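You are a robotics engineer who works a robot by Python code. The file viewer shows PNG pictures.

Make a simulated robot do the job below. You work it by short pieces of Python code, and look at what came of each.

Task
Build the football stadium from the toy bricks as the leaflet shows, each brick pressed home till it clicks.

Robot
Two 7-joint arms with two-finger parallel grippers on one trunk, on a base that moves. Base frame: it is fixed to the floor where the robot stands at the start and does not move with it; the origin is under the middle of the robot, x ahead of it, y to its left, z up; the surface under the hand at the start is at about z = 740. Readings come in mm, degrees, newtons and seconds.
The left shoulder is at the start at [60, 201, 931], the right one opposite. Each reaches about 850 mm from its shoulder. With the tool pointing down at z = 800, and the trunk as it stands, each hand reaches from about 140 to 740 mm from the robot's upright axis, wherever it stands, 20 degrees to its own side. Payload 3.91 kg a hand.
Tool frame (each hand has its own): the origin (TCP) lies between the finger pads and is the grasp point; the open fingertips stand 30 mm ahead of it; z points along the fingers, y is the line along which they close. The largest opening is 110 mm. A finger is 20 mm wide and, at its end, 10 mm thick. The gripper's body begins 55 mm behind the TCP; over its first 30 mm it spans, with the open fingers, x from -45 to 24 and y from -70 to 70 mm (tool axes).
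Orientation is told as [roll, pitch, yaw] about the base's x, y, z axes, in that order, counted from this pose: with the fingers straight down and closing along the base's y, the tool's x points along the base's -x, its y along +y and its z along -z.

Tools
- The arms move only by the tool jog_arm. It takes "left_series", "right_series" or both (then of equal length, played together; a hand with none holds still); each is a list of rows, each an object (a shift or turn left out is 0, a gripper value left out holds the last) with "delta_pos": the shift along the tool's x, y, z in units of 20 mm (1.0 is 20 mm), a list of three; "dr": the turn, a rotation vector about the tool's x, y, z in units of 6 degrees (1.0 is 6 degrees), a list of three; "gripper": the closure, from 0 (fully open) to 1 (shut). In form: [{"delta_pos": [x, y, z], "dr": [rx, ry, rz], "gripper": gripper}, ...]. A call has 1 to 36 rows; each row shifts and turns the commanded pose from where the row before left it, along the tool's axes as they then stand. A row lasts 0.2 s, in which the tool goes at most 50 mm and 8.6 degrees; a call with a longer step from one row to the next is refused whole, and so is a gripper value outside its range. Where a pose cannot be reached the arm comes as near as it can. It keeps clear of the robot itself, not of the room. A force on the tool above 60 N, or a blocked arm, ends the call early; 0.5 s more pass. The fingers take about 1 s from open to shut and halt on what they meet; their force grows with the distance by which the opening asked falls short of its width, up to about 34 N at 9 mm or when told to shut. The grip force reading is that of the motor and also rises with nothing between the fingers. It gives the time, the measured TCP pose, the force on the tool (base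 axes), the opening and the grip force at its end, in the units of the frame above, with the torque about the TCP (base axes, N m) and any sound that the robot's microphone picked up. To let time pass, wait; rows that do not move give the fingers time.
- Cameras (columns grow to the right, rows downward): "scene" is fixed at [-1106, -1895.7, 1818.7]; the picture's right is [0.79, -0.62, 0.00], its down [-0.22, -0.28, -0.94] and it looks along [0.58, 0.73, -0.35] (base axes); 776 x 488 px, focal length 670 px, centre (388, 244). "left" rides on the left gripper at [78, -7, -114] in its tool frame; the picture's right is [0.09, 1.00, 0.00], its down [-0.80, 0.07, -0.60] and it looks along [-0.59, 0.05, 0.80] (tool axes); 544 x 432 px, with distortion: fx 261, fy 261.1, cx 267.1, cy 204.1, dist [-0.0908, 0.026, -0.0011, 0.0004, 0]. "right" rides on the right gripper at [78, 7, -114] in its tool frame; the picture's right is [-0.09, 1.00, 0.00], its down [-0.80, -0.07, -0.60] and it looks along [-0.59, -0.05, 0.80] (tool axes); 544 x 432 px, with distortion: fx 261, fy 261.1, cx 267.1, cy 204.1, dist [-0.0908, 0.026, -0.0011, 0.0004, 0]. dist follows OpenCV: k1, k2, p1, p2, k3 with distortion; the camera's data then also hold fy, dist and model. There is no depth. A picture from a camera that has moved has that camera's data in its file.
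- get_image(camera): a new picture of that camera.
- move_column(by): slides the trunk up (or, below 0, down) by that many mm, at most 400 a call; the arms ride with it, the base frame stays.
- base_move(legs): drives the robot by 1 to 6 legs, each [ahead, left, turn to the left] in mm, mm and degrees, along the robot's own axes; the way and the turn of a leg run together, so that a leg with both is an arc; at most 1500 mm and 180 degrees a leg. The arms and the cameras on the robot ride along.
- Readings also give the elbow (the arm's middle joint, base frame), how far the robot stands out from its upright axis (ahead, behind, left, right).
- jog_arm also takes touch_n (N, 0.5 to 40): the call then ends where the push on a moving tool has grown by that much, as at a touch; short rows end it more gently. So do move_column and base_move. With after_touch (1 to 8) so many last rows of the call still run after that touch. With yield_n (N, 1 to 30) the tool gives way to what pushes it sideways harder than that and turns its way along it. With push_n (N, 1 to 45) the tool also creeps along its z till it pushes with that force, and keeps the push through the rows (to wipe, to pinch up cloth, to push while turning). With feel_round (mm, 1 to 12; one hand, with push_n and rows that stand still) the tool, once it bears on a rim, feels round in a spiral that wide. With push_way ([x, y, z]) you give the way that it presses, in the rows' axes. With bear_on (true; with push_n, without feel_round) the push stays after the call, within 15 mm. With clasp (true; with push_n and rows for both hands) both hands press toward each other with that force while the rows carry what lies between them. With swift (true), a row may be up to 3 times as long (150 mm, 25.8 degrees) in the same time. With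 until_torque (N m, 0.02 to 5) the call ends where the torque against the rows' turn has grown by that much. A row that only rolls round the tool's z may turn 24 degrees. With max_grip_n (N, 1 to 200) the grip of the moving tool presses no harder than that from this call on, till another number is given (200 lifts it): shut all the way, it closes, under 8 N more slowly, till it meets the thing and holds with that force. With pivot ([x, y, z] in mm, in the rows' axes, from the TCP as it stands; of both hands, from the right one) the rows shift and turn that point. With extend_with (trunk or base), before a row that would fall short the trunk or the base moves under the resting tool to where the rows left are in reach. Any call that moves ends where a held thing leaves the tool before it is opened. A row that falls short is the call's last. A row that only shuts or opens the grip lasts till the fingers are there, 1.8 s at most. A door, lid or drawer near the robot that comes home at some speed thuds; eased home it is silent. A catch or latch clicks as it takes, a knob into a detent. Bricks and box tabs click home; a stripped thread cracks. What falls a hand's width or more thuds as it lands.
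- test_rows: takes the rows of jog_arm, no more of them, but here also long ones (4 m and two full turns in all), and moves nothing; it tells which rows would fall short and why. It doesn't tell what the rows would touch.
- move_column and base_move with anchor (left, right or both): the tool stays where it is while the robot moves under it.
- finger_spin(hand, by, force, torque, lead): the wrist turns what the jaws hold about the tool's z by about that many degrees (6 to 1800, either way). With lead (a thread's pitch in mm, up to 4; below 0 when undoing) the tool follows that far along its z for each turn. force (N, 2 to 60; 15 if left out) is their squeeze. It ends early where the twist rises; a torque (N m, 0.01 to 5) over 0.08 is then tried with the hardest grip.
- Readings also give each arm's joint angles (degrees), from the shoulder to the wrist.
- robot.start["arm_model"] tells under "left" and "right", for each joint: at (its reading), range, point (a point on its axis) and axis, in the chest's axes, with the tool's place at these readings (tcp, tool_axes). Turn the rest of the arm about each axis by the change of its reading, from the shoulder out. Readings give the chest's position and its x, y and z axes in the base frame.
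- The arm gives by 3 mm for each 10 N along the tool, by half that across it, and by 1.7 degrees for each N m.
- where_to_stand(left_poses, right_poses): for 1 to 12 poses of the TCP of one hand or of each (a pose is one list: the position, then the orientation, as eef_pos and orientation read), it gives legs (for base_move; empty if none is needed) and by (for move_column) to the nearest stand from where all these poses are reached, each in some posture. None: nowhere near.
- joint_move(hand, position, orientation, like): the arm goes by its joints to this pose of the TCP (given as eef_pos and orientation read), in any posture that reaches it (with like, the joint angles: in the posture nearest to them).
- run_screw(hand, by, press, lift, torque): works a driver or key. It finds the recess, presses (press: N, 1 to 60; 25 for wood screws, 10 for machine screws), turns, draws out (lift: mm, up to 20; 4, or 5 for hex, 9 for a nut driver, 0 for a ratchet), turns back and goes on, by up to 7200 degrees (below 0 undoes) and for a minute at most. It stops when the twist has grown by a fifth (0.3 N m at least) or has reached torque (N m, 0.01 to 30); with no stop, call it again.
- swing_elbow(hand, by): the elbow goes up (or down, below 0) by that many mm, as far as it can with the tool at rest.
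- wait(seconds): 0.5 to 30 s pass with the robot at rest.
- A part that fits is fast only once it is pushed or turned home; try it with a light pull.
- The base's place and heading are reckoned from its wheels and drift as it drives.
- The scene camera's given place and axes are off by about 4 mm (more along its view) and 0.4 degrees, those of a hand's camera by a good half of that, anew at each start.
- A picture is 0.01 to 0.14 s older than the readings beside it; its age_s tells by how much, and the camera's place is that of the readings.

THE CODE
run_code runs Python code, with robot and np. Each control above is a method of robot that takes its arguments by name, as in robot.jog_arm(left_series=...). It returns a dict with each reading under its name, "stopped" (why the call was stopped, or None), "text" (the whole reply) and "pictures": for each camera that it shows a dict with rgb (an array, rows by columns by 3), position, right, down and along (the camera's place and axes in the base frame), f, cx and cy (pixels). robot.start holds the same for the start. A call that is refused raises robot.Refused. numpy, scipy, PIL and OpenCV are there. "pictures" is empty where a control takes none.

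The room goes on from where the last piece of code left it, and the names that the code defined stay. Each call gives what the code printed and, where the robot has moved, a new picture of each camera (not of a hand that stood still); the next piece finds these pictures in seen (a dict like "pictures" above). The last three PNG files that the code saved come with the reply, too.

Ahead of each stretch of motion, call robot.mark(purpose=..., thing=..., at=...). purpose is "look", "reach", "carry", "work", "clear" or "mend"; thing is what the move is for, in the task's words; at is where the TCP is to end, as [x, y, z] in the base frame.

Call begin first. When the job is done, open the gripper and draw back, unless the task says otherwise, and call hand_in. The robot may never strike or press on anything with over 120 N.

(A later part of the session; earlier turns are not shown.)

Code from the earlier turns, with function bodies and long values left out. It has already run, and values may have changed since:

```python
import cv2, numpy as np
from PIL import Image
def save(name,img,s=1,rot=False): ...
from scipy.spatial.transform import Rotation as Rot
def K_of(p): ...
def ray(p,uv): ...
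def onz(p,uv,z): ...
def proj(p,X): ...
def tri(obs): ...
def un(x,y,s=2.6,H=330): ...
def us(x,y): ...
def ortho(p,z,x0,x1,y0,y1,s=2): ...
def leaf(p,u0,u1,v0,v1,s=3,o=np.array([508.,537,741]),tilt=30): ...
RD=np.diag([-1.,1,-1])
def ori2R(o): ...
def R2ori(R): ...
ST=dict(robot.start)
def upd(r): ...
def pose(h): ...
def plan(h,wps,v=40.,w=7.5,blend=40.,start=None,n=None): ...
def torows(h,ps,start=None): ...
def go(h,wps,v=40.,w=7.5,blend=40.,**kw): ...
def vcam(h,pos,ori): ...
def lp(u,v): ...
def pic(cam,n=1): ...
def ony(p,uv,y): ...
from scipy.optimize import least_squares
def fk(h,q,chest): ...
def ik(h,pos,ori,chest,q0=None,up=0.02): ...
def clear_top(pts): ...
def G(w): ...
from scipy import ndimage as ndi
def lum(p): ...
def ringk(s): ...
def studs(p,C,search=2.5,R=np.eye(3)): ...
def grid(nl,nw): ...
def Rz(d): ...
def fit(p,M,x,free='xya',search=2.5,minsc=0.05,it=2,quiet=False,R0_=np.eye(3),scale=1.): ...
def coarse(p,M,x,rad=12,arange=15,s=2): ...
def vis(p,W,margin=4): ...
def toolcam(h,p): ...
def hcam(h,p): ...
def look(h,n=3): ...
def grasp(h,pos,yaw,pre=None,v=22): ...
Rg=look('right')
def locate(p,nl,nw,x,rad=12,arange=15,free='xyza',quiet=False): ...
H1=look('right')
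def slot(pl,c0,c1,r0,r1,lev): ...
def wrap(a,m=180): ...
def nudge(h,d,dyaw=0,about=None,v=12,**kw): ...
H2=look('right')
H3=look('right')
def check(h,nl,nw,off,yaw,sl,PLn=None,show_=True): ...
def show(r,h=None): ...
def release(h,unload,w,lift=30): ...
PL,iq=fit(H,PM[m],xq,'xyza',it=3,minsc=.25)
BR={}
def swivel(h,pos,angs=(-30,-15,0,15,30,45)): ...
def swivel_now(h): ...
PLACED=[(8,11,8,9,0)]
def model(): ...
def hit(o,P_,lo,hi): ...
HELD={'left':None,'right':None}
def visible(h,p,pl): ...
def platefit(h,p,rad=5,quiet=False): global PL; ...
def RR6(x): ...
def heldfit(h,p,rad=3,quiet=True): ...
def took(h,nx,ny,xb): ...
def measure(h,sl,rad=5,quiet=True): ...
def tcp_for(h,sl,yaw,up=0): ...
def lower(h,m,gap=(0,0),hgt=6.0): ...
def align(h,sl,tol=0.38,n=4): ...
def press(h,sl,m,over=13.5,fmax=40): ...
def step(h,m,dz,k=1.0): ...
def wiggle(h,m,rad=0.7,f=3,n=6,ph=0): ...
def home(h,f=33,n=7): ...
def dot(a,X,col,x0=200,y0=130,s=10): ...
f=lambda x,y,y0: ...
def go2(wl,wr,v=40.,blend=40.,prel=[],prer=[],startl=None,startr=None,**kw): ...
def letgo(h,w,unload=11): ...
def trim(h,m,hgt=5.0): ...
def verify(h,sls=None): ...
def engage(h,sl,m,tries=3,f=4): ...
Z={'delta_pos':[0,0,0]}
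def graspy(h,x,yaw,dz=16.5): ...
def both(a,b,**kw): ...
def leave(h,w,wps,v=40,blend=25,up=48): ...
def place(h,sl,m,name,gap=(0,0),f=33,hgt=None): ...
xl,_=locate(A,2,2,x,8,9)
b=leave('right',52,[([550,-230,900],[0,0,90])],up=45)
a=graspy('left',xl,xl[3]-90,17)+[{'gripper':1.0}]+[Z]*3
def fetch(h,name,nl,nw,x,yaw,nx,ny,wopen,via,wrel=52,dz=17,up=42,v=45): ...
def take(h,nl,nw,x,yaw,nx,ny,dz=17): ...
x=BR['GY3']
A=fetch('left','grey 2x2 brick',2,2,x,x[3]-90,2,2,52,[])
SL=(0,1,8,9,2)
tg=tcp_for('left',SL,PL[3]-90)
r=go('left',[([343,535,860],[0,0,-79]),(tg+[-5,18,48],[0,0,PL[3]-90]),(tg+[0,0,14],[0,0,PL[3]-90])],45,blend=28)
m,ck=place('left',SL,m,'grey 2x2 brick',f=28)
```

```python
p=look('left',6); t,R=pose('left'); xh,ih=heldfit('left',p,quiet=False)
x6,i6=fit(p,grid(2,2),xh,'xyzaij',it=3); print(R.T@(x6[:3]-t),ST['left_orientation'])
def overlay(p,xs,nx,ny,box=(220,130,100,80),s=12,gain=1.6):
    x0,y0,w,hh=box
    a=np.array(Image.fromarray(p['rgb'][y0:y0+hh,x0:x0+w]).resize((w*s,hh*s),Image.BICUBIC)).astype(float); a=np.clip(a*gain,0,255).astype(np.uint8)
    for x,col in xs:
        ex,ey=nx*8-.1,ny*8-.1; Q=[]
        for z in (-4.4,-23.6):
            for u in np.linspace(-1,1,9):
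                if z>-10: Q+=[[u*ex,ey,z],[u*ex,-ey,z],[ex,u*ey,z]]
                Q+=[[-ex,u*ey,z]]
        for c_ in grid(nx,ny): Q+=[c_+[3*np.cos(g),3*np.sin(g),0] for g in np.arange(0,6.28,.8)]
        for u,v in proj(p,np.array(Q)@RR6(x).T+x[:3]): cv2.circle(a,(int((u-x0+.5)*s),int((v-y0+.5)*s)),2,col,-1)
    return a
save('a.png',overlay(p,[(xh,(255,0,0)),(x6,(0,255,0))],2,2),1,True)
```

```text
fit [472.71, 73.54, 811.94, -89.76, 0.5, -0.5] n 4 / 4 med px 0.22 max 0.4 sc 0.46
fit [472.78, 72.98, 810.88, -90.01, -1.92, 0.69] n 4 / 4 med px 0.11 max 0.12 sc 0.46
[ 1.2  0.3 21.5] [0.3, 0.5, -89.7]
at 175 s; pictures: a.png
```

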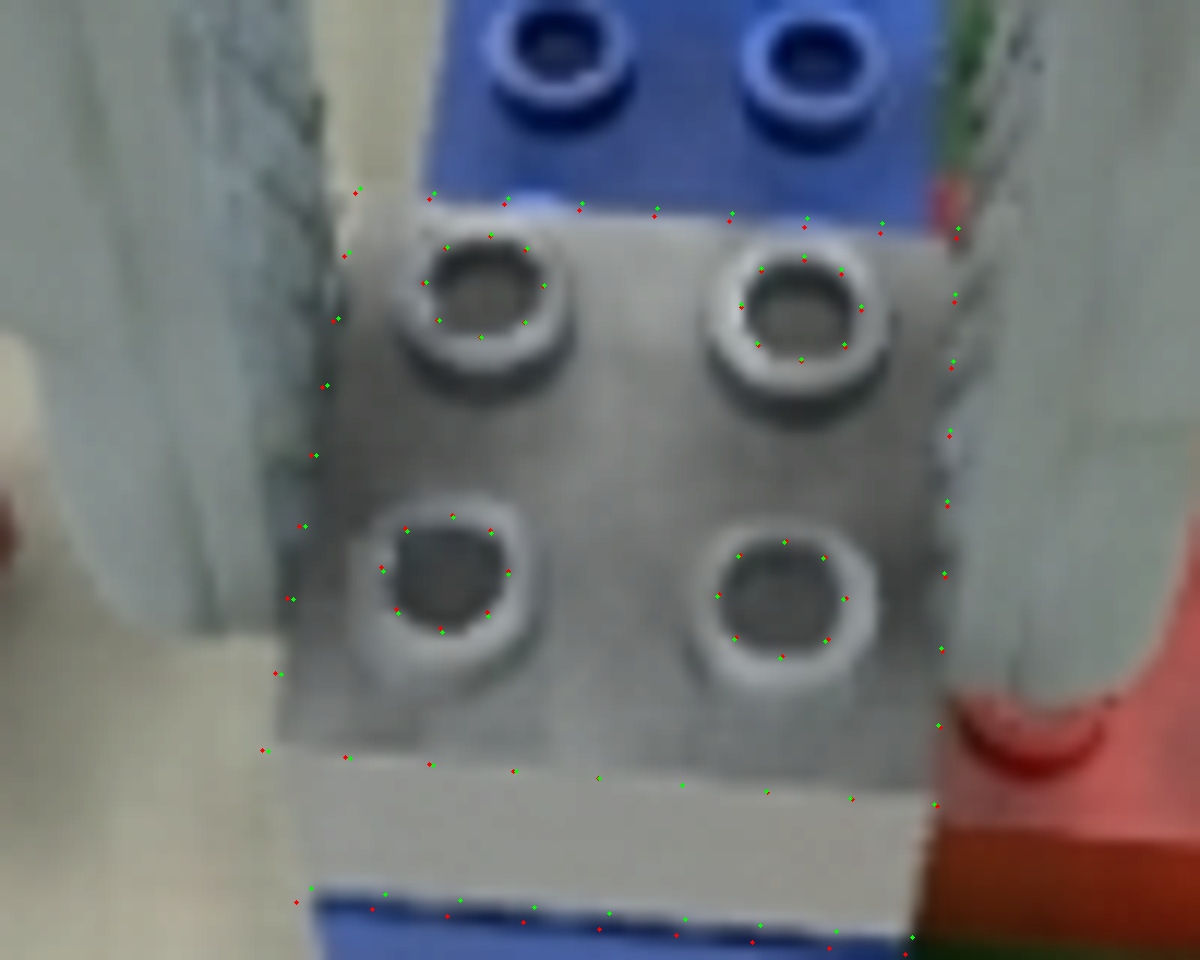

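```python
def edge_at(p,x,nx,ny,z,ex_=None,sr=2.2):
    """offset (px, outward along the picture's normal) of the near edge at brick height z"""
    ex=nx*8-.15; us=np.linspace(-.72,.72,15)*ny*8
    W=np.array([[-ex,u,z] for u in us])@RR6(x).T+x[:3]; uv=proj(p,W)
    tg=uv[-1]-uv[0]; tg/=np.linalg.norm(tg); n=np.array([tg[1],-tg[0]]); n*=np.sign(-n[1])
    ds=np.arange(-sr-2,sr+2.01,.1); Q=(uv[None]+ds[:,None,None]*n).astype(np.float32)
    pr=cv2.remap(p['rgb'].astype(np.float32),Q[...,0],Q[...,1],cv2.INTER_CUBIC).mean(1)
    g=np.linalg.norm(ndi.gaussian_filter1d(pr,3,axis=0,order=1),axis=1)*10; k=np.abs(ds)<=sr
    i=np.argmax(np.where(k,g,0)); ok=abs(ds[i])<sr-.05
    return uv[7]+n*ds[i],n,ds[i],g[i]*ok
for nm,q,nx in (('Rg',Rg,4),('H1',H1,4),('H2',H2,4),('H3',H3,4)):
    x0={'Rg':[564.84,-203.79,761.08,65.84],'H1':[474.69,-78.71,787.86,90.39],'H2':[477.16,-74.93,773.11,89.87],'H3':[476.22,-74.97,770.7,90.36]}[nm]
    xx,_=fit(q,grid(4,2),x0,'xyzaij',quiet=True); print(nm,xx[4:],[np.round(edge_at(q,xx,nx,2,z)[2:],2).tolist() for z in (-4.4,-23.6)])
print([np.round(edge_at(p,x6,2,2,z)[2:],2).tolist() for z in (-4.4,-23.6)])
```

```text
Rg [ 0.1 -0.1] [[-0.2, 18.51], [-0.4, 15.36]]
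H1 [ 0.2 -0.4] [[-1.0, 8.44], [-0.4, 67.12]]
H2 [ 0.1 -0.1] [[-2.1, 5.44], [-0.5, 61.08]]
H3 [ 0.1 -0. ] [[-0.0, 6.05], [-0.5, 56.51]]
[[-0.5, 18.23], [0.4, 66.87]]
at 175 s; pictures: none, as the robot has not moved
```

```python
def heldfit(h,p,rad=4,quiet=True):
    t,R=pose(h); Hd=HELD[h]; nx,ny=Hd['nx'],Hd['ny']; M=grid(nx,ny); yaw=ST[h+'_orientation'][2]
    def X(v):
        Rb=R@Rot.from_euler('zy',[v[3],v[4]],degrees=True).as_matrix()@RD
        a,i,j=Rot.from_matrix(Rb).as_euler('zxy',degrees=True); return np.r_[t+R@v[:3],a,i,j]
    x=coarse(p,M,np.r_[t+R@Hd['off'],yaw],rad,0.)
    # the brick can only slip along the pads: slide the find along the camera's ray to keep the tool's x
    o=R.T@(x[:3]-t); v=np.r_[o,0,Hd.get('tilt',0.)]; v0=v.copy(); eg=None
    for k in range(4):
        x=X(v); uv,sc=studs(p,M@RR6(x).T+x[:3],2.2,RR6(x)); ok=sc>.03
        if ok.sum()<max(2,.7*len(M)): raise RuntimeError('bad held fit')
        if k>=1: eg=edge_at(p,x,nx,ny,-23.6,sr=2.6 if k==1 else 1.5)
        def f(v):
            x=X(v); r=((proj(p,M[ok]@RR6(x).T+x[:3])-uv[ok])/.08).ravel()
            r=np.r_[r,(v[4]-v0[4])/1.5,v[3]/.4]
            if eg is not None and eg[3]>14:
                q=proj(p,RR6(x)@[-(nx*8-.15),0,-23.6]+x[:3])[0]; r=np.r_[r,((eg[0]-q)@eg[1]+.45)/.1]
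            return r
        s=least_squares(f,v,loss='soft_l1',f_scale=2.); v=s.x
    e=np.linalg.norm(s.fun[:2*ok.sum()].reshape(-1,2),axis=1)*.08
    if not quiet: print('held',np.round(v,2).tolist(),'px',np.round(e,2).tolist(),'edge',np.round(eg[2:],2).tolist())
    if np.median(e)>.4: raise RuntimeError('bad held fit')
    Hd['off']=v[:3].copy(); Hd['tilt']=v[4]; return X(v),dict(e=e,eg=eg)
def measure(h,sl,rad=5,quiet=True):
    p=look(h); xh,ih=heldfit(h,p,quiet=quiet); pl,ip=platefit(h,p,rad,quiet)
    c0,c1,r0,r1,lev=sl; Rp=RR6(pl)
    tg=np.array([((r0+r1)/2-4.5)*16,(5.5-(c0+c1)/2)*16,19.2*lev-4.5])
    bot=xh[:3]+RR6(xh)@[0,0,-23.7]
    e=tg-Rp.T@(bot-pl[:3]); ea=wrap(pl[3]-xh[3],90)
    w=np.degrees(np.cross(RR6(xh)[:,2],Rp[:,2])); ty=pose(h)[1][:,1]; tl=w@ty
    Rc=Rz(ea)@(Rot.from_rotvec(ty*np.radians(tl)).as_matrix() if abs(tl)>0.7 else np.eye(3))
    print('  err',np.round(e,2).tolist(),round(ea,2),'tilt',round(tl,2),'| plate',np.round(pl[:4],1).tolist(),'n',ip['ok'].sum(),'px',round(float(np.median(ip['e'])),2),'| off',np.round(HELD[h]['off'],2).tolist(),'edge',np.round(ih['eg'][2:],1).tolist())
    return dict(e=Rz(pl[3])@e,ea=ea,tl=tl,Rc=Rc,at=bot,p=p,xh=xh)
def aim(h,m):
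    t,R=pose(h); return m['at']+m['Rc']@(t-m['at'])+[m['e'][0],m['e'][1],0],m['Rc']@R
def lower(h,m,gap=(0,0),hgt=6.0):
    t1,Q=aim(h,m); t1=t1+[gap[0],gap[1],0]; dz=m['e'][2]+hgt
    return go(h,[(t1+[0,0,max(dz*.25,-5)],Q),(t1+[0,0,dz],Q)],v=11,blend=3)
def trim(h,m,hgt=5.0):
    c,Q=aim(h,m); dz=m['e'][2]+hgt
    ps=[(c+[0,0,min(dz*.4,0) if dz<0 else dz],Q,None),(c+[0,0,dz],Q,None)]
    r=upd(robot.jog_arm(**{h+'_series':torows(h,ps)})); print('  trim F',r[h+'_contact_force']); return r
def wiggle(h,m,rad=0.7,f=3,n=6,ph=0):
    c,Q=aim(h,m)
    ps=[(c,Q,None)]+[(c+rad*np.array([np.cos(a),np.sin(a),0]),Q,None) for a in ph+np.arange(n)*2*np.pi/n]+[(c,Q,None)]
    r=upd(robot.jog_arm(**{h+'_series':torows(h,ps)},push_n=f)); print('  F',r[h+'_contact_force'],r[h+'_moment'],r[h+'_eef_pos'],r['stopped'],'click' in r['text']); return r
def engage(h,sl,m,tries=2,f=4):
    for k in range(tries):
        for j in range(2):
            if np.hypot(*m['e'][:2])>(0.9 if j==0 else 1.2) or abs(m['ea'])>0.8 or abs(m['tl'])>1.0 or m['e'][2]<-6.6:
                trim(h,m); m=measure(h,sl)
        wiggle(h,m,rad=0.6+0.15*k,f=f,ph=k*1.6); m=measure(h,sl)
        if m['e'][2]>-3.6 or (np.hypot(*m['e'][:2])<0.5 and m['e'][2]>-4.7): return m,True
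    return m,False
for i in range(2): m=measure('left',SL,5,False)
save('a.png',overlay(m['p'],[(m['xh'],(255,0,0))],2,2),1,True)
```

```text
held [1.62, 0.24, 20.74, 0.07, -1.16] px [0.13, 0.25, 0.06, 0.21] edge [-0.4, 64.78]
fit [408.86, -7.27, 750.23, 0.12, 0.04, 0.15] n 40 / 41 med px 0.08 max 0.18 sc 0.57
  err [-0.07, -0.29, -3.96] -0.11 tilt 0.71 | plate [408.9, -7.3, 750.2, 0.1] n 40 px 0.08 | off [1.62, 0.24, 20.74] edge [-0.4, 64.8]
held [1.6, 0.24, 20.78, 0.06, -1.23] px [0.13, 0.24, 0.05, 0.21] edge [-0.4, 64.7]
fit [408.86, -7.27, 750.23, 0.12, 0.04, 0.16] n 40 / 41 med px 0.08 max 0.18 sc 0.57
  err [-0.07, -0.24, -3.92] -0.12 tilt 0.77 | plate [408.9, -7.3, 750.2, 0.1] n 40 px 0.08 | off [1.6, 0.24, 20.78] edge [-0.4, 64.7]
at 175 s; pictures: a.png
```

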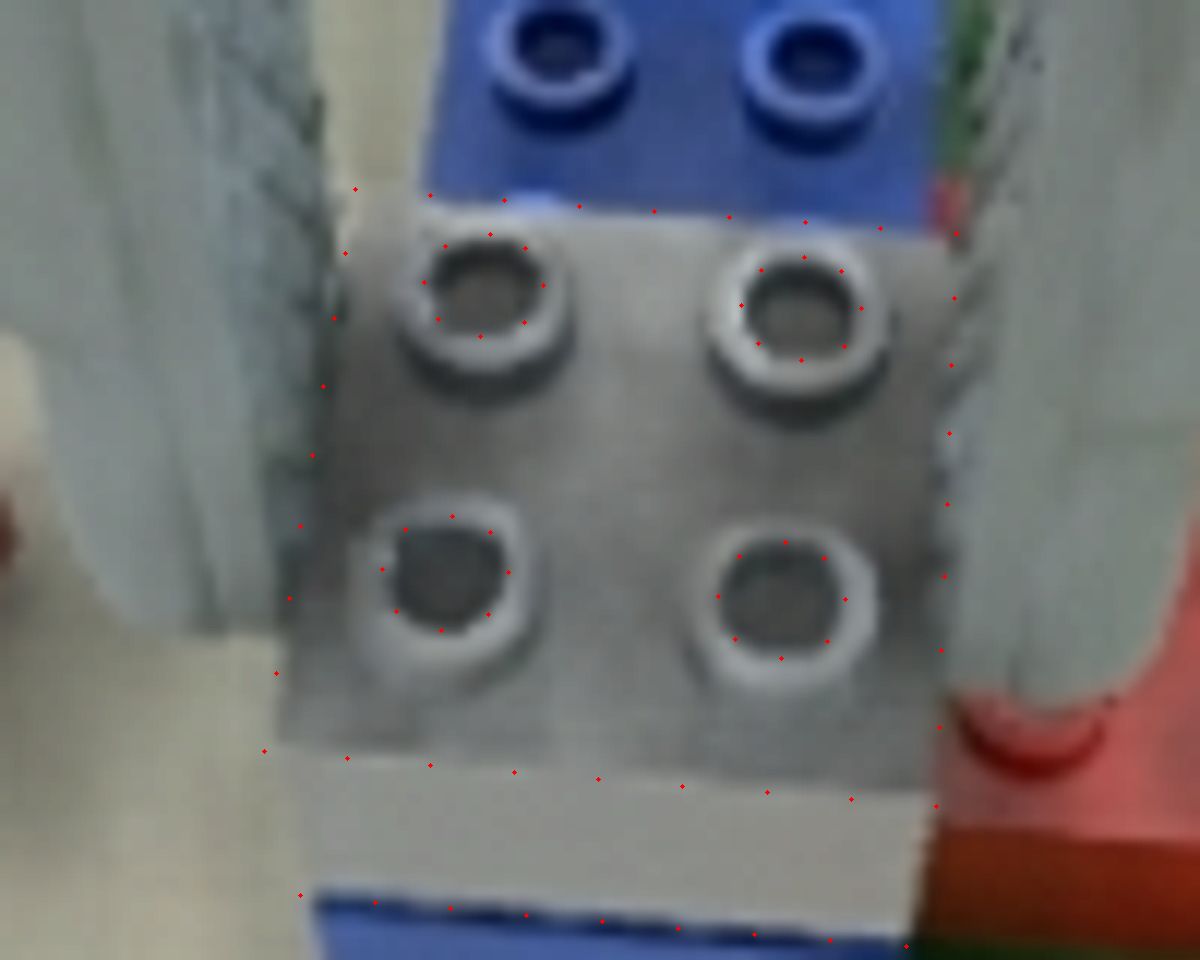

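```python
robot.mark(purpose='work',thing='grey 2x2 brick',at=[472,72,828])
t,R=pose('left'); t1=m['at']+m['Rc']@(t-m['at'])
r=upd(robot.jog_arm(left_series=torows('left',[(t1,m['Rc']@R,None)])+[Z]*6,push_n=28)); show(r,'left'); ck='click' in r['text']
m=measure('left',SL)
if ck: PLACED.append(SL); HELD['left']=None
```

```text
left pos [473.4, 70.8, 829.6] ori [0.3, 1.7, -89.5] F [-1.9, 4.4, 26.5] M [0.07, 0.07, -0.04] w 30.3 elb [381.1, 220.7, 1291.6]
t 176.4 stopped: None ['heard: click']
  err [-0.27, -0.1, -0.54] -0.22 tilt 0.33 | plate [410.0, -7.4, 750.7, 0.3] n 40 px 0.07 | off [1.65, 0.29, 20.76] edge [-0.4, 36.1]
at 176 s; pictures: scene, left
```

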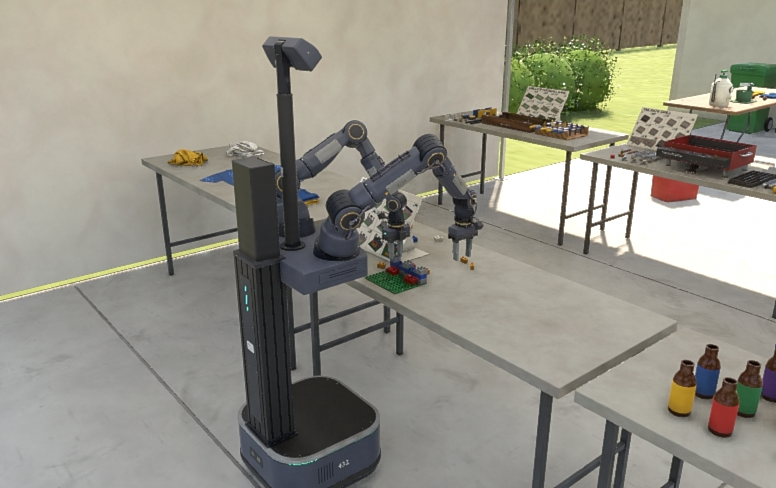

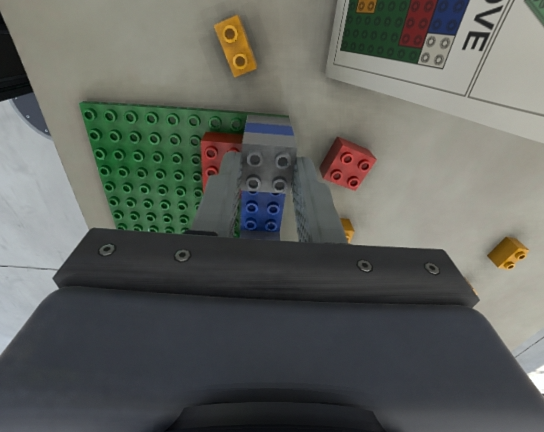

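```python
x=BR['K']; A=fetch('left','black 2x4 brick',4,2,x,x[3]-180,4,2,54,[],dz=16)
save('a.png',leaf(A,190,440,-10,130,6))
try: BR['W1']=locate(A,2,2,BR['W1'],6,6,'xya')[0][:4]
except RuntimeError: print('no fit')
SL=(4,7,8,9,3); tg=tcp_for('left',SL,PL[3]-90); print(tg)
robot.mark(purpose='carry',thing='black 2x4 brick',at=tg.round().tolist())
r=go('left',[([430,295,885],[0,0,-125]),(tg+[-5,18,48],[0,0,PL[3]-90]),(tg+[0,0,17],[0,0,PL[3]-90])],45,blend=28)
m=measure('left',SL,7,False)
m,ck=place('left',SL,m,'black 2x4 brick',f=28,hgt=6.5)
```

```text
left pos [428.0, 312.9, 820.6] ori [0.4, -0.7, -131.8] F [0.5, -0.9, -1.0] M [-0.01, 0.01, 0.03] w 54.6 elb [327.8, 417.8, 1305.6]
t 180.0 stopped: None []
fit [429.9, 311.62, 762.42, 48.26, 0.0, 0.0] n 8 / 8 med px 0.14 max 0.17 sc 0.45
left pos [430.5, 313.7, 778.4] ori [-0.4, 0.4, -131.7] F [-0.2, -0.8, 0.0] M [-0.01, 0.02, 0.0] w 30.5 elb [355.7, 397.0, 1275.1]
t 182.0 stopped: None []
held [-1.75, 0.27, 15.12, 0.52, -0.13] px [0.24, 0.06, 0.05, 0.18, 0.06, 0.07, 0.02, 0.05] edge [-0.5, 39.93]
in tool [-1.8  0.3 15.1] yaw -0.52
fit [428.74, 393.93, 764.0, -22.85, 0.0, 0.0] n 4 / 4 med px 0.14 max 0.24 sc 0.46
[473.7  -5.3 842.7]
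left pos [476.3, -9.6, 861.8] ori [0.2, -0.3, -89.8] F [0.6, 0.1, -0.6] M [0.0, 0.02, -0.01] w 30.5 elb [374.1, 184.1, 1290.4]
t 185.5 stopped: None []
held [-0.98, 0.22, 13.91, 0.42, 1.0] px [0.12, 0.18, 0.23, 0.27, 0.12, 0.13, 0.12, 0.16] edge [0.5, 32.38]
fit [410.25, -6.57, 751.23, 0.33, -0.02, 0.08] n 69 / 70 med px 0.1 max 0.61 sc 0.5
  err [-2.28, 4.2, -19.95] 0.55 tilt -0.73 | plate [410.3, -6.6, 751.2, 0.3] n 69 px 0.1 | off [-0.98, 0.22, 13.91] edge [0.5, 32.4]
left pos [472.6, -2.9, 847.5] ori [0.0, -0.8, -89.4] F [0.4, 0.9, -0.3] M [0.01, -0.01, 0.0] w 30.5 elb [376.0, 187.8, 1290.1]
t 186.3 stopped: None []
  err [0.56, -1.48, -5.44] 0.05 tilt 0.63 | plate [409.2, -6.5, 750.6, 0.2] n 70 px 0.1 | off [-1.56, 0.25, 14.88] edge [-0.1, 7.8]
  trim F [0.8, -0.3, -0.4]
  err [-0.12, -0.31, -4.35] 0.02 tilt 0.7 | plate [410.0, -6.3, 751.5, 0.2] n 69 px 0.11 | off [-1.61, 0.26, 14.96] edge [1.0, 8.7]
  F [0.4, 0.2, 1.3] [0.03, 0.03, 0.0] [472.0, -5.7, 846.0] None False
  err [-0.16, -0.35, -3.59] -0.01 tilt 0.58 | plate [407.9, -8.2, 751.0, 0.2] n 69 px 0.11 | off [-1.58, 0.25, 14.91] edge [0.7, 7.1]
left pos [472.7, -5.4, 842.4] ori [0.0, -0.6, -89.4] F [-2.4, 3.3, 27.5] M [0.29, 0.18, -0.04] w 30.5 elb [377.1, 180.4, 1280.3]
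t 190.3 stopped: None ['heard: click']
  err [-0.28, -0.23, -0.44] -0.07 tilt -0.12 | plate [408.6, -7.7, 750.5, 0.2] n 69 px 0.11 | off [-1.69, 0.28, 14.89] edge [-0.6, 8.8]
CLICK
at 190 s; pictures: scene, left, a.png
```

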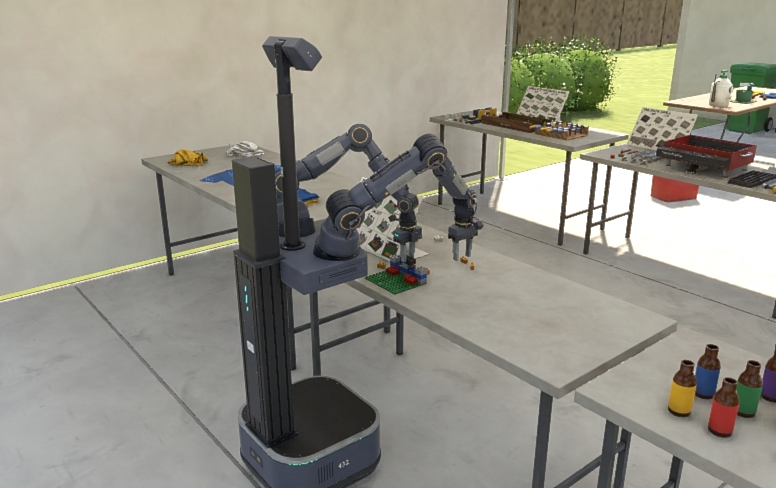

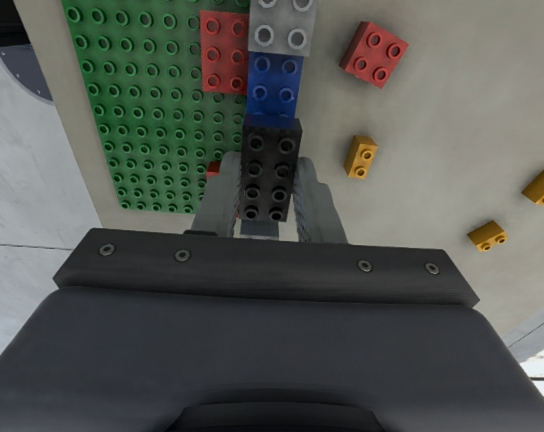

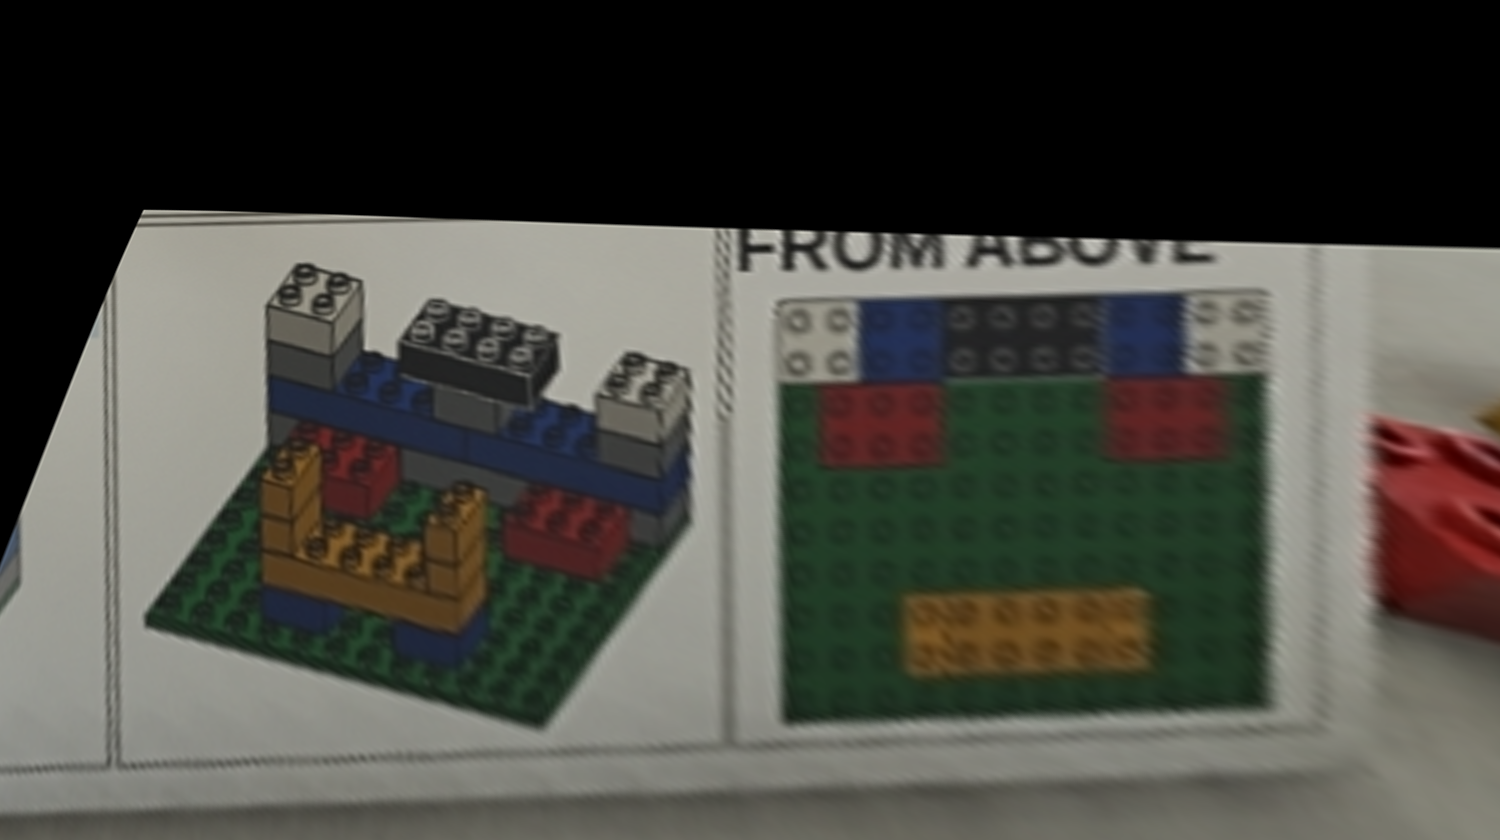

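```python
x=BR['W1']; A=fetch('left','white 2x2 brick',2,2,x,x[3]-90,2,2,52,[([440,200,885],[0,0,-102])],dz=16)
SL=(10,11,8,9,3); tg=tcp_for('left',SL,PL[3]-90); print(tg)
robot.mark(purpose='carry',thing='white 2x2 brick',at=tg.round().tolist())
r=go('left',[([428,375,880],[0,0,-110]),([445,100,900],[0,0,-95]),(tg+[-3,3,56],[0,0,PL[3]-90]),(tg+[0,0,17],[0,0,PL[3]-90])],45,blend=25)
m=measure('left',SL,7,False)
m,ck=place('left',SL,m,'white 2x2 brick',f=28,hgt=6.5)
```

```text
left pos [423.4, 394.5, 816.1] ori [0.4, -0.4, -112.2] F [0.0, 0.4, 0.3] M [-0.02, 0.0, -0.01] w 52.3 elb [301.8, 454.9, 1303.6]
t 194.0 stopped: None []
fit [427.79, 394.24, 765.21, -23.12, 0.0, 0.0] n 4 / 4 med px 0.07 max 0.1 sc 0.44
left pos [428.6, 394.1, 783.1] ori [-0.2, 0.0, -113.3] F [-0.4, -0.5, 1.1] M [0.03, -0.02, 0.0] w 30.5 elb [324.5, 451.1, 1276.3]
t 196.0 stopped: None []
held [0.66, 0.26, 19.66, -0.08, -1.45] px [0.08, 0.06, 0.08, 0.06] edge [0.3, 13.55]
in tool [ 0.7  0.3 19.7] yaw 0.08
[472.6 -88.1 846.9]
left pos [471.4, -90.6, 863.8] ori [0.2, 0.0, -90.1] F [-0.3, 0.0, -0.7] M [-0.03, -0.03, 0.01] w 30.5 elb [365.3, 128.8, 1268.5]
t 199.7 stopped: None []
held [1.18, 0.22, 18.86, -0.06, -0.43] px [0.04, 0.05, 0.14, 0.15] edge [-0.4, 88.75]
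fit [408.0, -8.69, 750.2, 0.45, 0.12, 0.31] n 42 / 44 med px 0.18 max 1.07 sc 0.45
  err [1.26, 1.26, -18.45] 0.49 tilt 0.54 | plate [408.0, -8.7, 750.2, 0.4] n 42 px 0.18 | off [1.18, 0.22, 18.86] edge [-0.4, 88.8]
left pos [473.6, -88.4, 852.5] ori [0.0, 0.1, -89.4] F [0.5, 1.2, 0.5] M [-0.02, 0.02, 0.02] w 30.5 elb [366.2, 125.3, 1260.1]
t 200.5 stopped: None []
  err [-0.7, -0.93, -7.69] -0.45 tilt 0.28 | plate [408.6, -8.2, 749.6, 0.1] n 42 px 0.15 | off [1.18, 0.18, 18.86] edge [-0.3, 72.8]
  trim F [-1.3, 0.3, 0.8]
  err [0.04, -0.27, -4.6] 0.01 tilt 0.16 | plate [409.0, -7.9, 750.7, 0.3] n 41 px 0.15 | off [1.11, 0.21, 19.0] edge [-0.4, 74.6]
  F [-0.4, 1.3, 4.4] [0.07, 0.04, -0.01] [473.2, -88.5, 849.0] None False
  err [0.01, -0.23, -3.98] -0.01 tilt 0.14 | plate [408.7, -7.8, 749.7, 0.3] n 41 px 0.16 | off [1.09, 0.23, 19.02] edge [-0.4, 72.5]
left pos [473.3, -90.0, 846.5] ori [-0.1, 0.3, -89.7] F [-6.0, 5.7, 27.5] M [0.17, 0.15, 0.02] w 30.5 elb [369.7, 124.0, 1257.3]
t 204.6 stopped: None ['heard: click']
  err [-0.1, -0.24, -0.75] -0.03 tilt 0.08 | plate [408.6, -9.2, 750.6, 0.3] n 42 px 0.16 | off [1.17, 0.21, 18.85] edge [-0.3, 54.5]
CLICK
at 205 s; pictures: scene, left
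```

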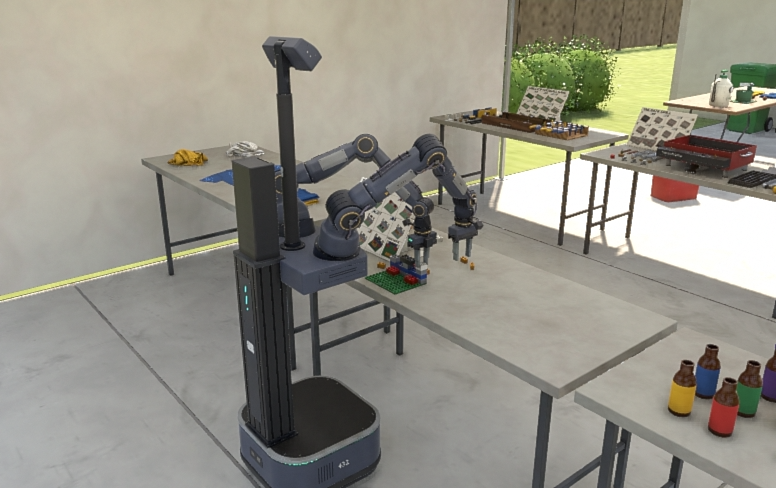

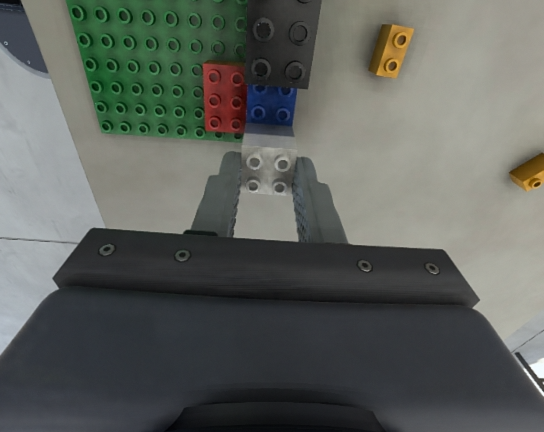

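```python
def swv(h,pos,base,angs=(-15,0,15,30)):
    old=ST['chest position']; ST['chest position']=[base[0],base[1],1130]
    try: res=[x[2] for x in swivel(h,pos,angs)]
    finally: ST['chest position']=old
    return res
for base in ([225,60],[225,140],[245,60],[245,140]):
    print(base,{n:swv('left',[BR[n][0],BR[n][1],779],base) for n in ('W2','B1','B2','O6')})
print({n:BR[n].round(1).tolist() for n in ('W2','B1','B2','O6')}, ST['robot x, y, heading'])
```

```text
[225, 60] {'W2': [111, 114, 113, 107], 'B1': [71, 71, 70, 66], 'B2': [79, 77, 71, 63], 'O6': [101, 99, 94, 85]}
[225, 140] {'W2': [104, 108, 109, 104], 'B1': [69, 71, 71, 69], 'B2': [85, 83, 79, 71], 'O6': [105, 105, 101, 94]}
[245, 60] {'W2': [122, 125, 124, 118], 'B1': [74, 75, 73, 69], 'B2': [86, 82, 76, 68], 'O6': [110, 108, 102, 93]}
[245, 140] {'W2': [116, 120, 121, 117], 'B1': [72, 74, 74, 73], 'B2': [90, 88, 83, 75], 'O6': [113, 113, 109, 101]}
{'W2': [847.1, 223.4, 764.3, -21.3], 'B1': [748.9, 285.5, 763.0, -9.8], 'B2': [774.4, 501.9, 763.0, 39.0], 'O6': [815.3, 427.0, 764.1, 21.1]} [30.6, 60.4, 0.4]
at 205 s; pictures: none, as the robot has not moved
```

```python
x=BR['W2']; robot.mark(purpose='reach',thing='white 2x2 brick',at=[847,223,781])
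rows=leave('left',52,[([510,40,1070],[0,0,-100]),([635,215,1085],[0,0,-111])],v=45,blend=50,up=60)
r=upd(robot.jog_arm(left_series=rows)); show(r,'left'); assert r['left_eef_pos'][2]>1070
r=upd(robot.base_move(legs=[[192,0,0]])); print(r['robot x, y, heading'],r['stopped'],r['left_eef_pos'])
r=go('left',[([x[0]-2,x[1],900],[0,0,x[3]-90]),([x[0],x[1],822],[0,0,x[3]-90])],45); print(swivel_now('left'))
A=take('left',2,2,x,x[3]-90,2,2,16)
try: BR['B1']=locate(A,2,2,BR['B1'],7,9,'xya')[0][:4]
except RuntimeError: print('no fit')
```

```text
left pos [636.0, 220.1, 1081.9] ori [0.1, -0.1, -110.9] F [-0.1, -0.4, -0.5] M [0.01, 0.0, -0.01] w 52.7 elb [342.2, 331.6, 1336.3]
t 208.6 stopped: None []
[219.4, 62.2, 0.5] None [827.1, 220.8, 1082.3]
left pos [849.2, 224.5, 823.7] ori [-0.1, -0.1, -111.3] F [0.2, -1.2, 0.0] M [-0.01, 0.02, -0.01] w 52.7 elb [603.5, 320.1, 1201.7]
t 212.3 stopped: None []
(32, 133)
fit [845.12, 228.68, 764.4, -21.05, 0.0, 0.0] n 4 / 4 med px 0.04 max 0.05 sc 0.43
left pos [844.0, 226.4, 779.4] ori [-0.2, -0.2, -111.3] F [0.1, -0.6, 0.1] M [0.0, 0.0, -0.01] w 30.7 elb [609.1, 321.0, 1174.7]
t 214.3 stopped: None []
held [2.1, 0.25, 14.76, 0.35, -0.12] px [0.14, 0.1, 0.06, 0.13] edge [-0.4, 30.47]
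in tool [ 2.1  0.3 14.8] yaw -0.35
fit [747.65, 293.03, 763.0, -9.63, 0.0, 0.0] n 4 / 4 med px 0.18 max 0.19 sc 0.56
at 214 s; pictures: scene, right, left
```

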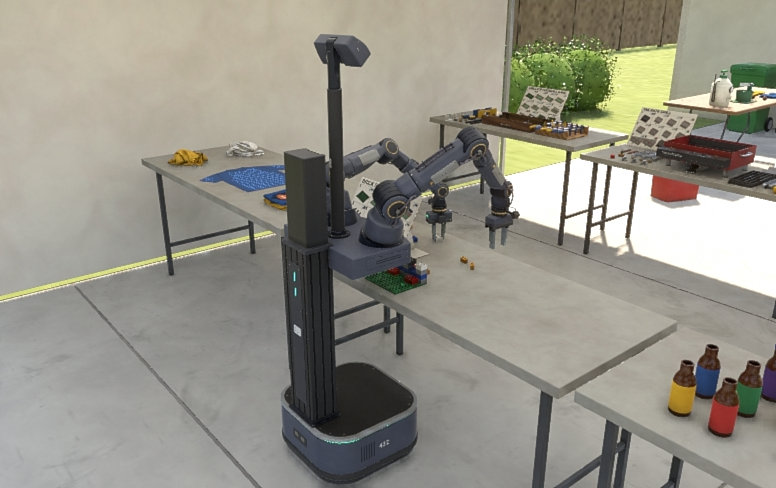

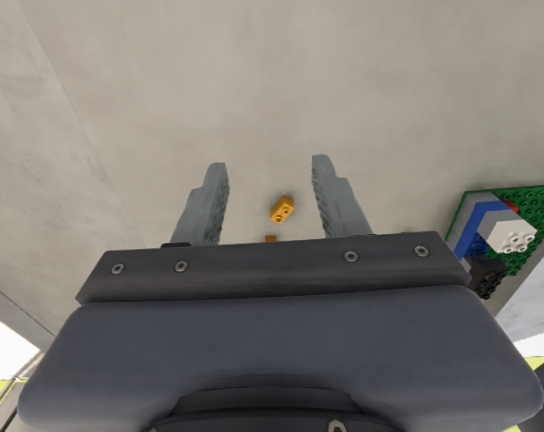

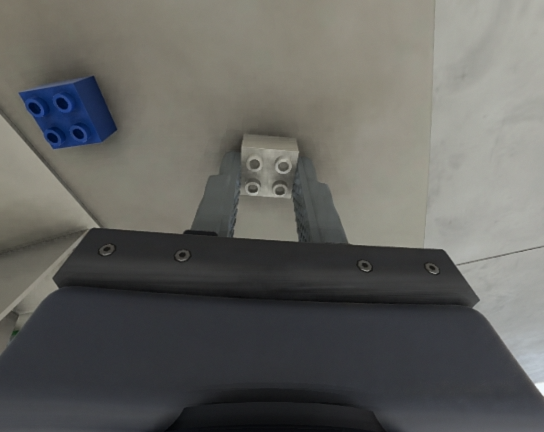

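```python
SL=(0,1,8,9,3); tg=tcp_for('left',SL,PL[3]-90)+[0,2,0]; print(tg)
robot.mark(purpose='carry',thing='white 2x2 brick',at=tg.round().tolist())
r=go('left',[([835,222,1090],[0,0,-108]),([560,135,1098],[0,0,-96]),([478,80,1000],[0,0,-90]),(tg+[0,0,70],[0,0,PL[3]-90]),(tg+[0,0,18],[0,0,PL[3]-90])],45,blend=60)
m=measure('left',SL,11,False)
def showfit(h,p):
    a=np.array(Image.fromarray(p['rgb'][:250]).resize((1360,625),Image.BICUBIC))
    for u,v in proj(p,visible(h,p,PL)@RR6(PL).T+PL[:3]): cv2.circle(a,(int((u+.5)*2.5),int((v+.5)*2.5)),2,(255,0,255),-1)
    save('a.png',a,1,True)
showfit('left',m['p'])
```

```text
[472.   71.1 842.2]
left pos [473.0, 72.3, 857.2] ori [0.1, 0.2, -89.6] F [-0.3, -0.4, 0.4] M [0.02, 0.0, 0.01] w 30.7 elb [483.5, 130.6, 1367.2]
t 219.3 stopped: None []
held [2.28, 0.26, 14.36, 0.09, -0.23] px [0.18, 0.18, 0.17, 0.3] edge [-0.3, 92.45]
fit [411.38, -6.29, 751.57, 0.55, -0.01, 0.23] n 42 / 43 med px 0.09 max 0.29 sc 0.54
  err [1.58, -0.31, -14.74] 0.24 tilt 0.03 | plate [411.4, -6.3, 751.6, 0.5] n 42 px 0.09 | off [2.28, 0.26, 14.36] edge [-0.3, 92.4]
at 219 s; pictures: scene, left, a.png
```

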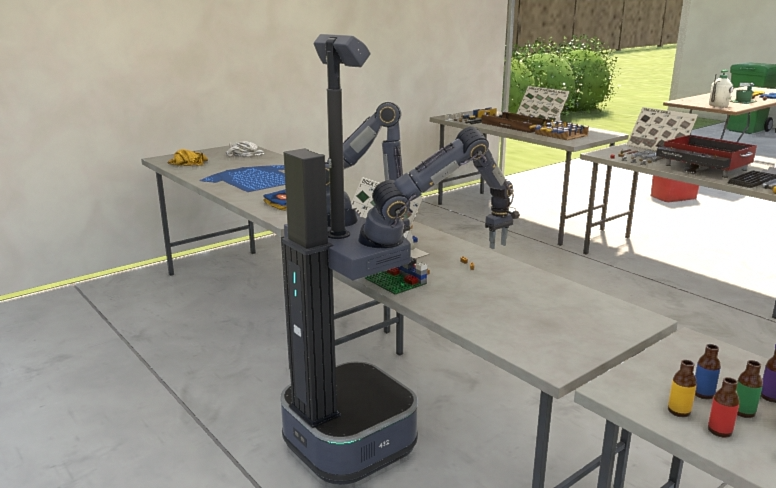

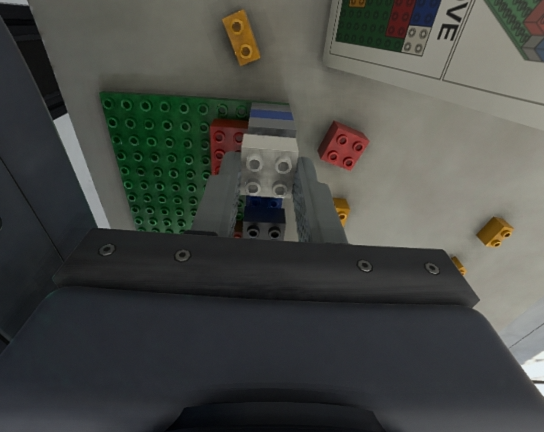

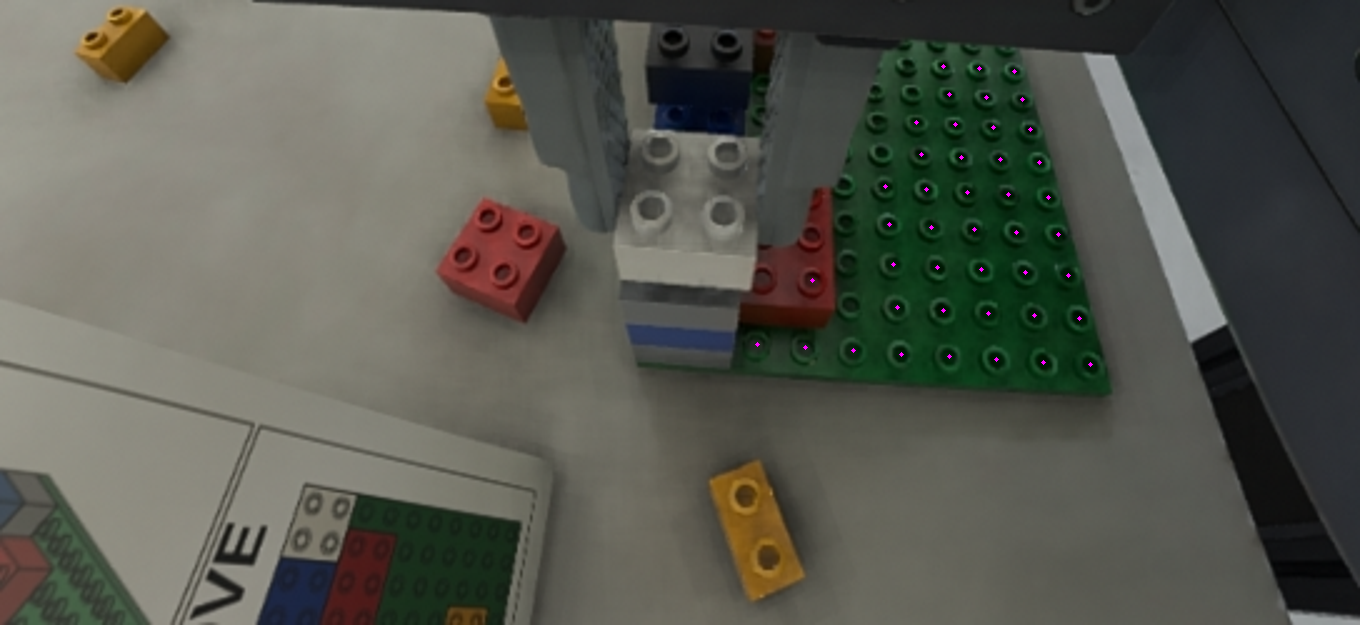

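```python
m,ck=place('left',SL,m,'white 2x2 brick',f=28,hgt=6.5)
assert ck
try: BR['O1']=locate(m['p'],2,1,[450,131,764,112],7,15,'xya')[0][:4]
except RuntimeError: print('no fit')
x=BR['B1']; yaw=x[3]-90; robot.mark(purpose='reach',thing='blue 2x2 brick',at=[748,293,781])
rows=leave('left',52,[([490,90,1010],[0,0,-91]),([570,160,1090],[0,0,-94],G(47)),([805,290,1085],[0,0,yaw]),([795,293,870],[0,0,yaw]),([x[0]+2,x[1],822],[0,0,yaw])],v=45,blend=45,up=60)
print(len(rows)); r=upd(robot.jog_arm(left_series=rows)); show(r,'left'); print(swivel_now('left'))
A=look('left'); xl,_=locate(A,2,2,np.r_[x[:2],764,x[3]],8,9)
S2=pic('scene',3); save('a.png',S2['rgb'][110:290,330:510],5)
```

```text
left pos [475.1, 71.4, 846.5] ori [0.2, 0.2, -89.2] F [0.4, 0.1, -0.5] M [0.03, 0.04, -0.04] w 30.7 elb [482.4, 120.9, 1362.4]
t 220.7 stopped: None []
  err [0.04, -0.11, -6.56] -0.24 tilt 0.06 | plate [412.1, -6.9, 749.1, 0.5] n 38 px 0.08 | off [2.4, 0.25, 14.2] edge [-0.3, 104.4]
  F [0.8, 0.1, 6.1] [0.02, 0.01, 0.05] [473.5, 70.6, 845.1] None False
  err [-0.33, -0.35, -4.73] 0.43 tilt -0.0 | plate [410.3, -8.0, 749.6, 0.5] n 39 px 0.09 | off [2.46, 0.23, 14.1] edge [-0.3, 102.5]
  F [-0.6, 0.5, 1.8] [-0.01, -0.01, -0.02] [473.2, 70.4, 845.0] None False
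  err [-0.27, -0.3, -4.25] -0.27 tilt 0.04 | plate [409.9, -8.3, 749.9, 0.4] n 39 px 0.08 | off [2.33, 0.25, 14.32] edge [-0.3, 100.8]
left pos [474.4, 71.0, 841.8] ori [0.3, -0.2, -89.2] F [1.4, 2.6, 25.9] M [-0.13, 0.21, 0.0] w 30.7 elb [477.1, 112.7, 1357.2]
t 226.1 stopped: None ['heard: click']
  err [-0.46, -0.27, -1.28] -0.39 tilt 0.13 | plate [411.0, -7.8, 749.8, 0.4] n 38 px 0.08 | off [2.27, 0.31, 14.23] edge [-0.3, 62.2]
CLICK
fit [449.74, 135.28, 764.0, 115.78, 0.0, 0.0] n 2 / 2 med px 0.04 max 0.04 sc 0.4
24
left pos [749.4, 294.0, 827.5] ori [-0.1, 0.3, -99.6] F [-0.9, 0.7, 0.1] M [0.01, -0.01, 0.0] w 47.2 elb [563.9, 377.1, 1271.5]
t 231.9 stopped: None []
(26, 92)
fit [749.28, 292.17, 764.28, -9.52, 0.0, 0.0] n 4 / 4 med px 0.06 max 0.1 sc 0.37
at 232 s; pictures: scene, left, a.png
```

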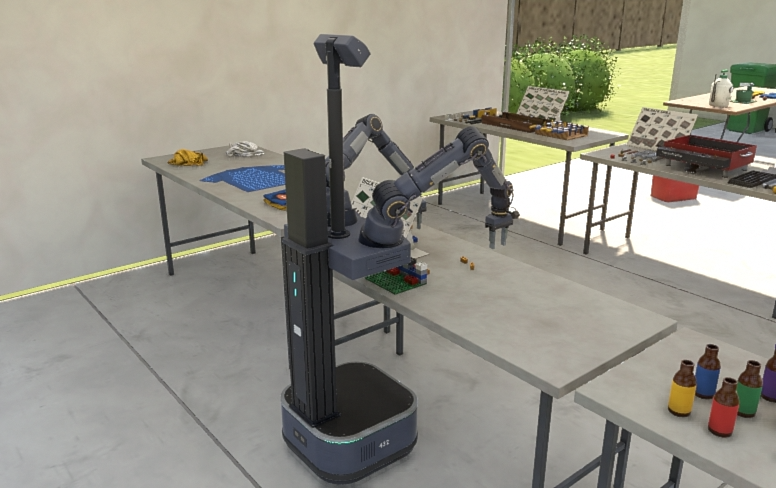

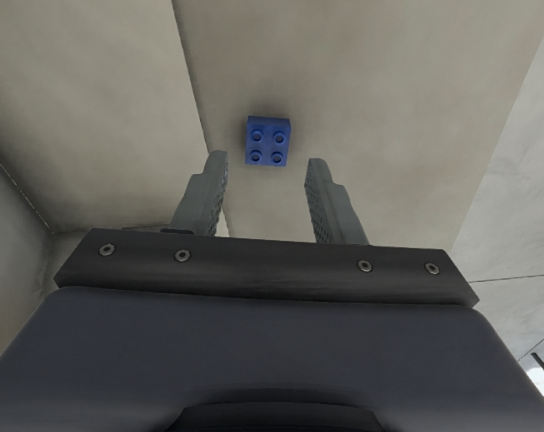

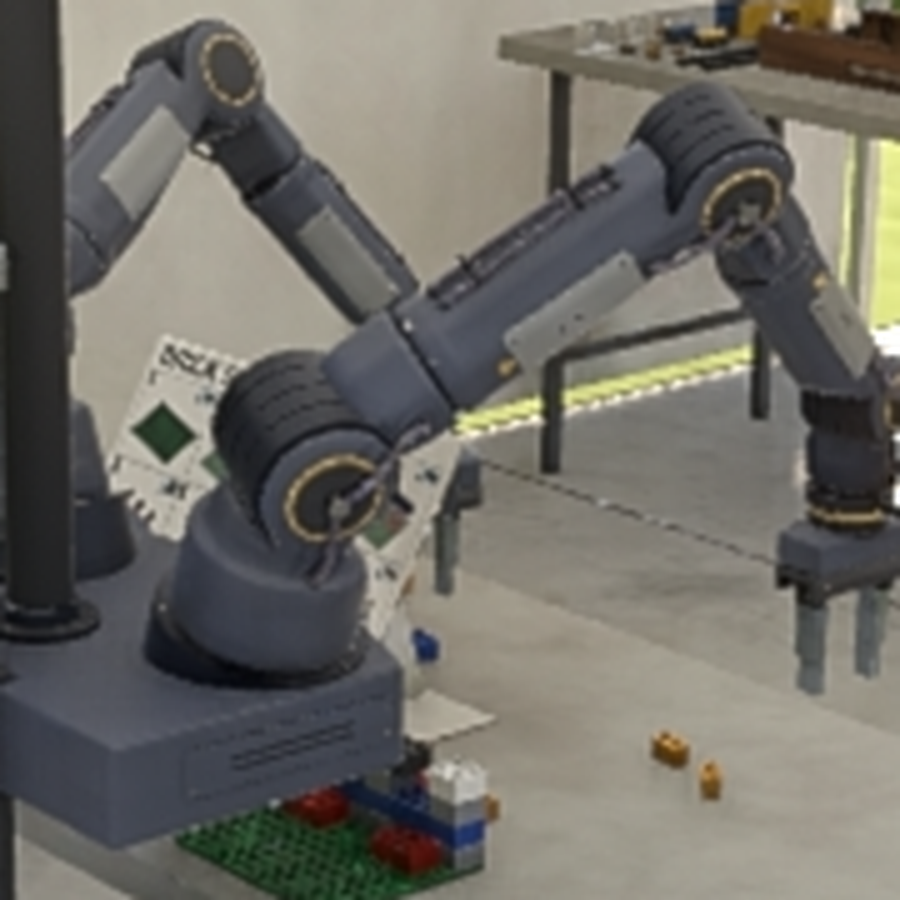

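```python
r=grasp('left',np.r_[xl[:2],xl[2]+16],xl[3]-90); assert 28<r['left_width']<33; print(swivel_now('left'))
took('left',2,2,xl)
SL=(7,8,1,2,0); tg=tcp_for('left',SL,PL[3]-90)
robot.mark(purpose='carry',thing='blue 2x2 brick',at=tg.round().tolist())
r=go('left',[([752,292,825],[0,0,-99]),([795,290,880],[0,0,-99]),([795,270,1085],[0,0,-97]),([700,200,1092],[0,0,-95])],45,blend=45)
r=upd(robot.base_move(legs=[[-108,0,0]])); print(r['robot x, y, heading'],r['stopped'],r['left_eef_pos'])
wl=[([490,120,1070],[0,0,-93]),(tg+[0,15,140],[0,0,PL[3]-90]),(tg+[0,0,18],[0,0,PL[3]-90])]
print(robot.test_rows(left_series=torows('left',plan('left',wl,45,blend=60)))['text'])
r=go('left',wl,45,blend=60)
m=measure('left',SL,11,False); showfit('left',m['p'])
```

```text
left pos [750.1, 292.9, 779.4] ori [-0.1, 0.0, -99.6] F [0.6, 1.3, 0.4] M [-0.02, 0.0, 0.02] w 30.4 elb [581.2, 371.3, 1236.9]
t 234.0 stopped: None []
(25, 68)
held [0.23, 0.3, 15.27, 0.14, -0.34] px [0.05, 0.13, 0.02, 0.11] edge [-0.5, 33.38]
in tool [ 0.2  0.3 15.3] yaw -0.14
left pos [698.7, 198.9, 1093.1] ori [0.1, 0.2, -95.1] F [-0.7, 0.6, 1.1] M [-0.01, 0.0, 0.0] w 30.4 elb [446.6, 349.0, 1409.2]
t 236.8 stopped: None []
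[110.7, 59.3, 0.4] None [594.1, 199.3, 1090.4]
every row is in reach
left pos [359.4, -38.1, 804.5] ori [0.1, -0.1, -89.8] F [-0.3, 0.0, -0.6] M [0.01, 0.0, 0.01] w 30.4 elb [372.0, 52.7, 1307.5]
t 241.1 stopped: None []
held [0.03, 0.3, 15.61, 0.17, -0.33] px [0.02, 0.04, 0.06, 0.09] edge [-0.5, 19.25]
fit [410.17, -6.4, 751.27, 0.45, -0.13, 0.29] n 52 / 54 med px 0.2 max 0.72 sc 0.53
  err [2.71, -0.49, -18.09] 0.42 tilt 0.3 | plate [410.2, -6.4, 751.3, 0.4] n 52 px 0.2 | off [0.03, 0.3, 15.61] edge [-0.5, 19.2]
at 241 s; pictures: scene, right, left, a.png
```

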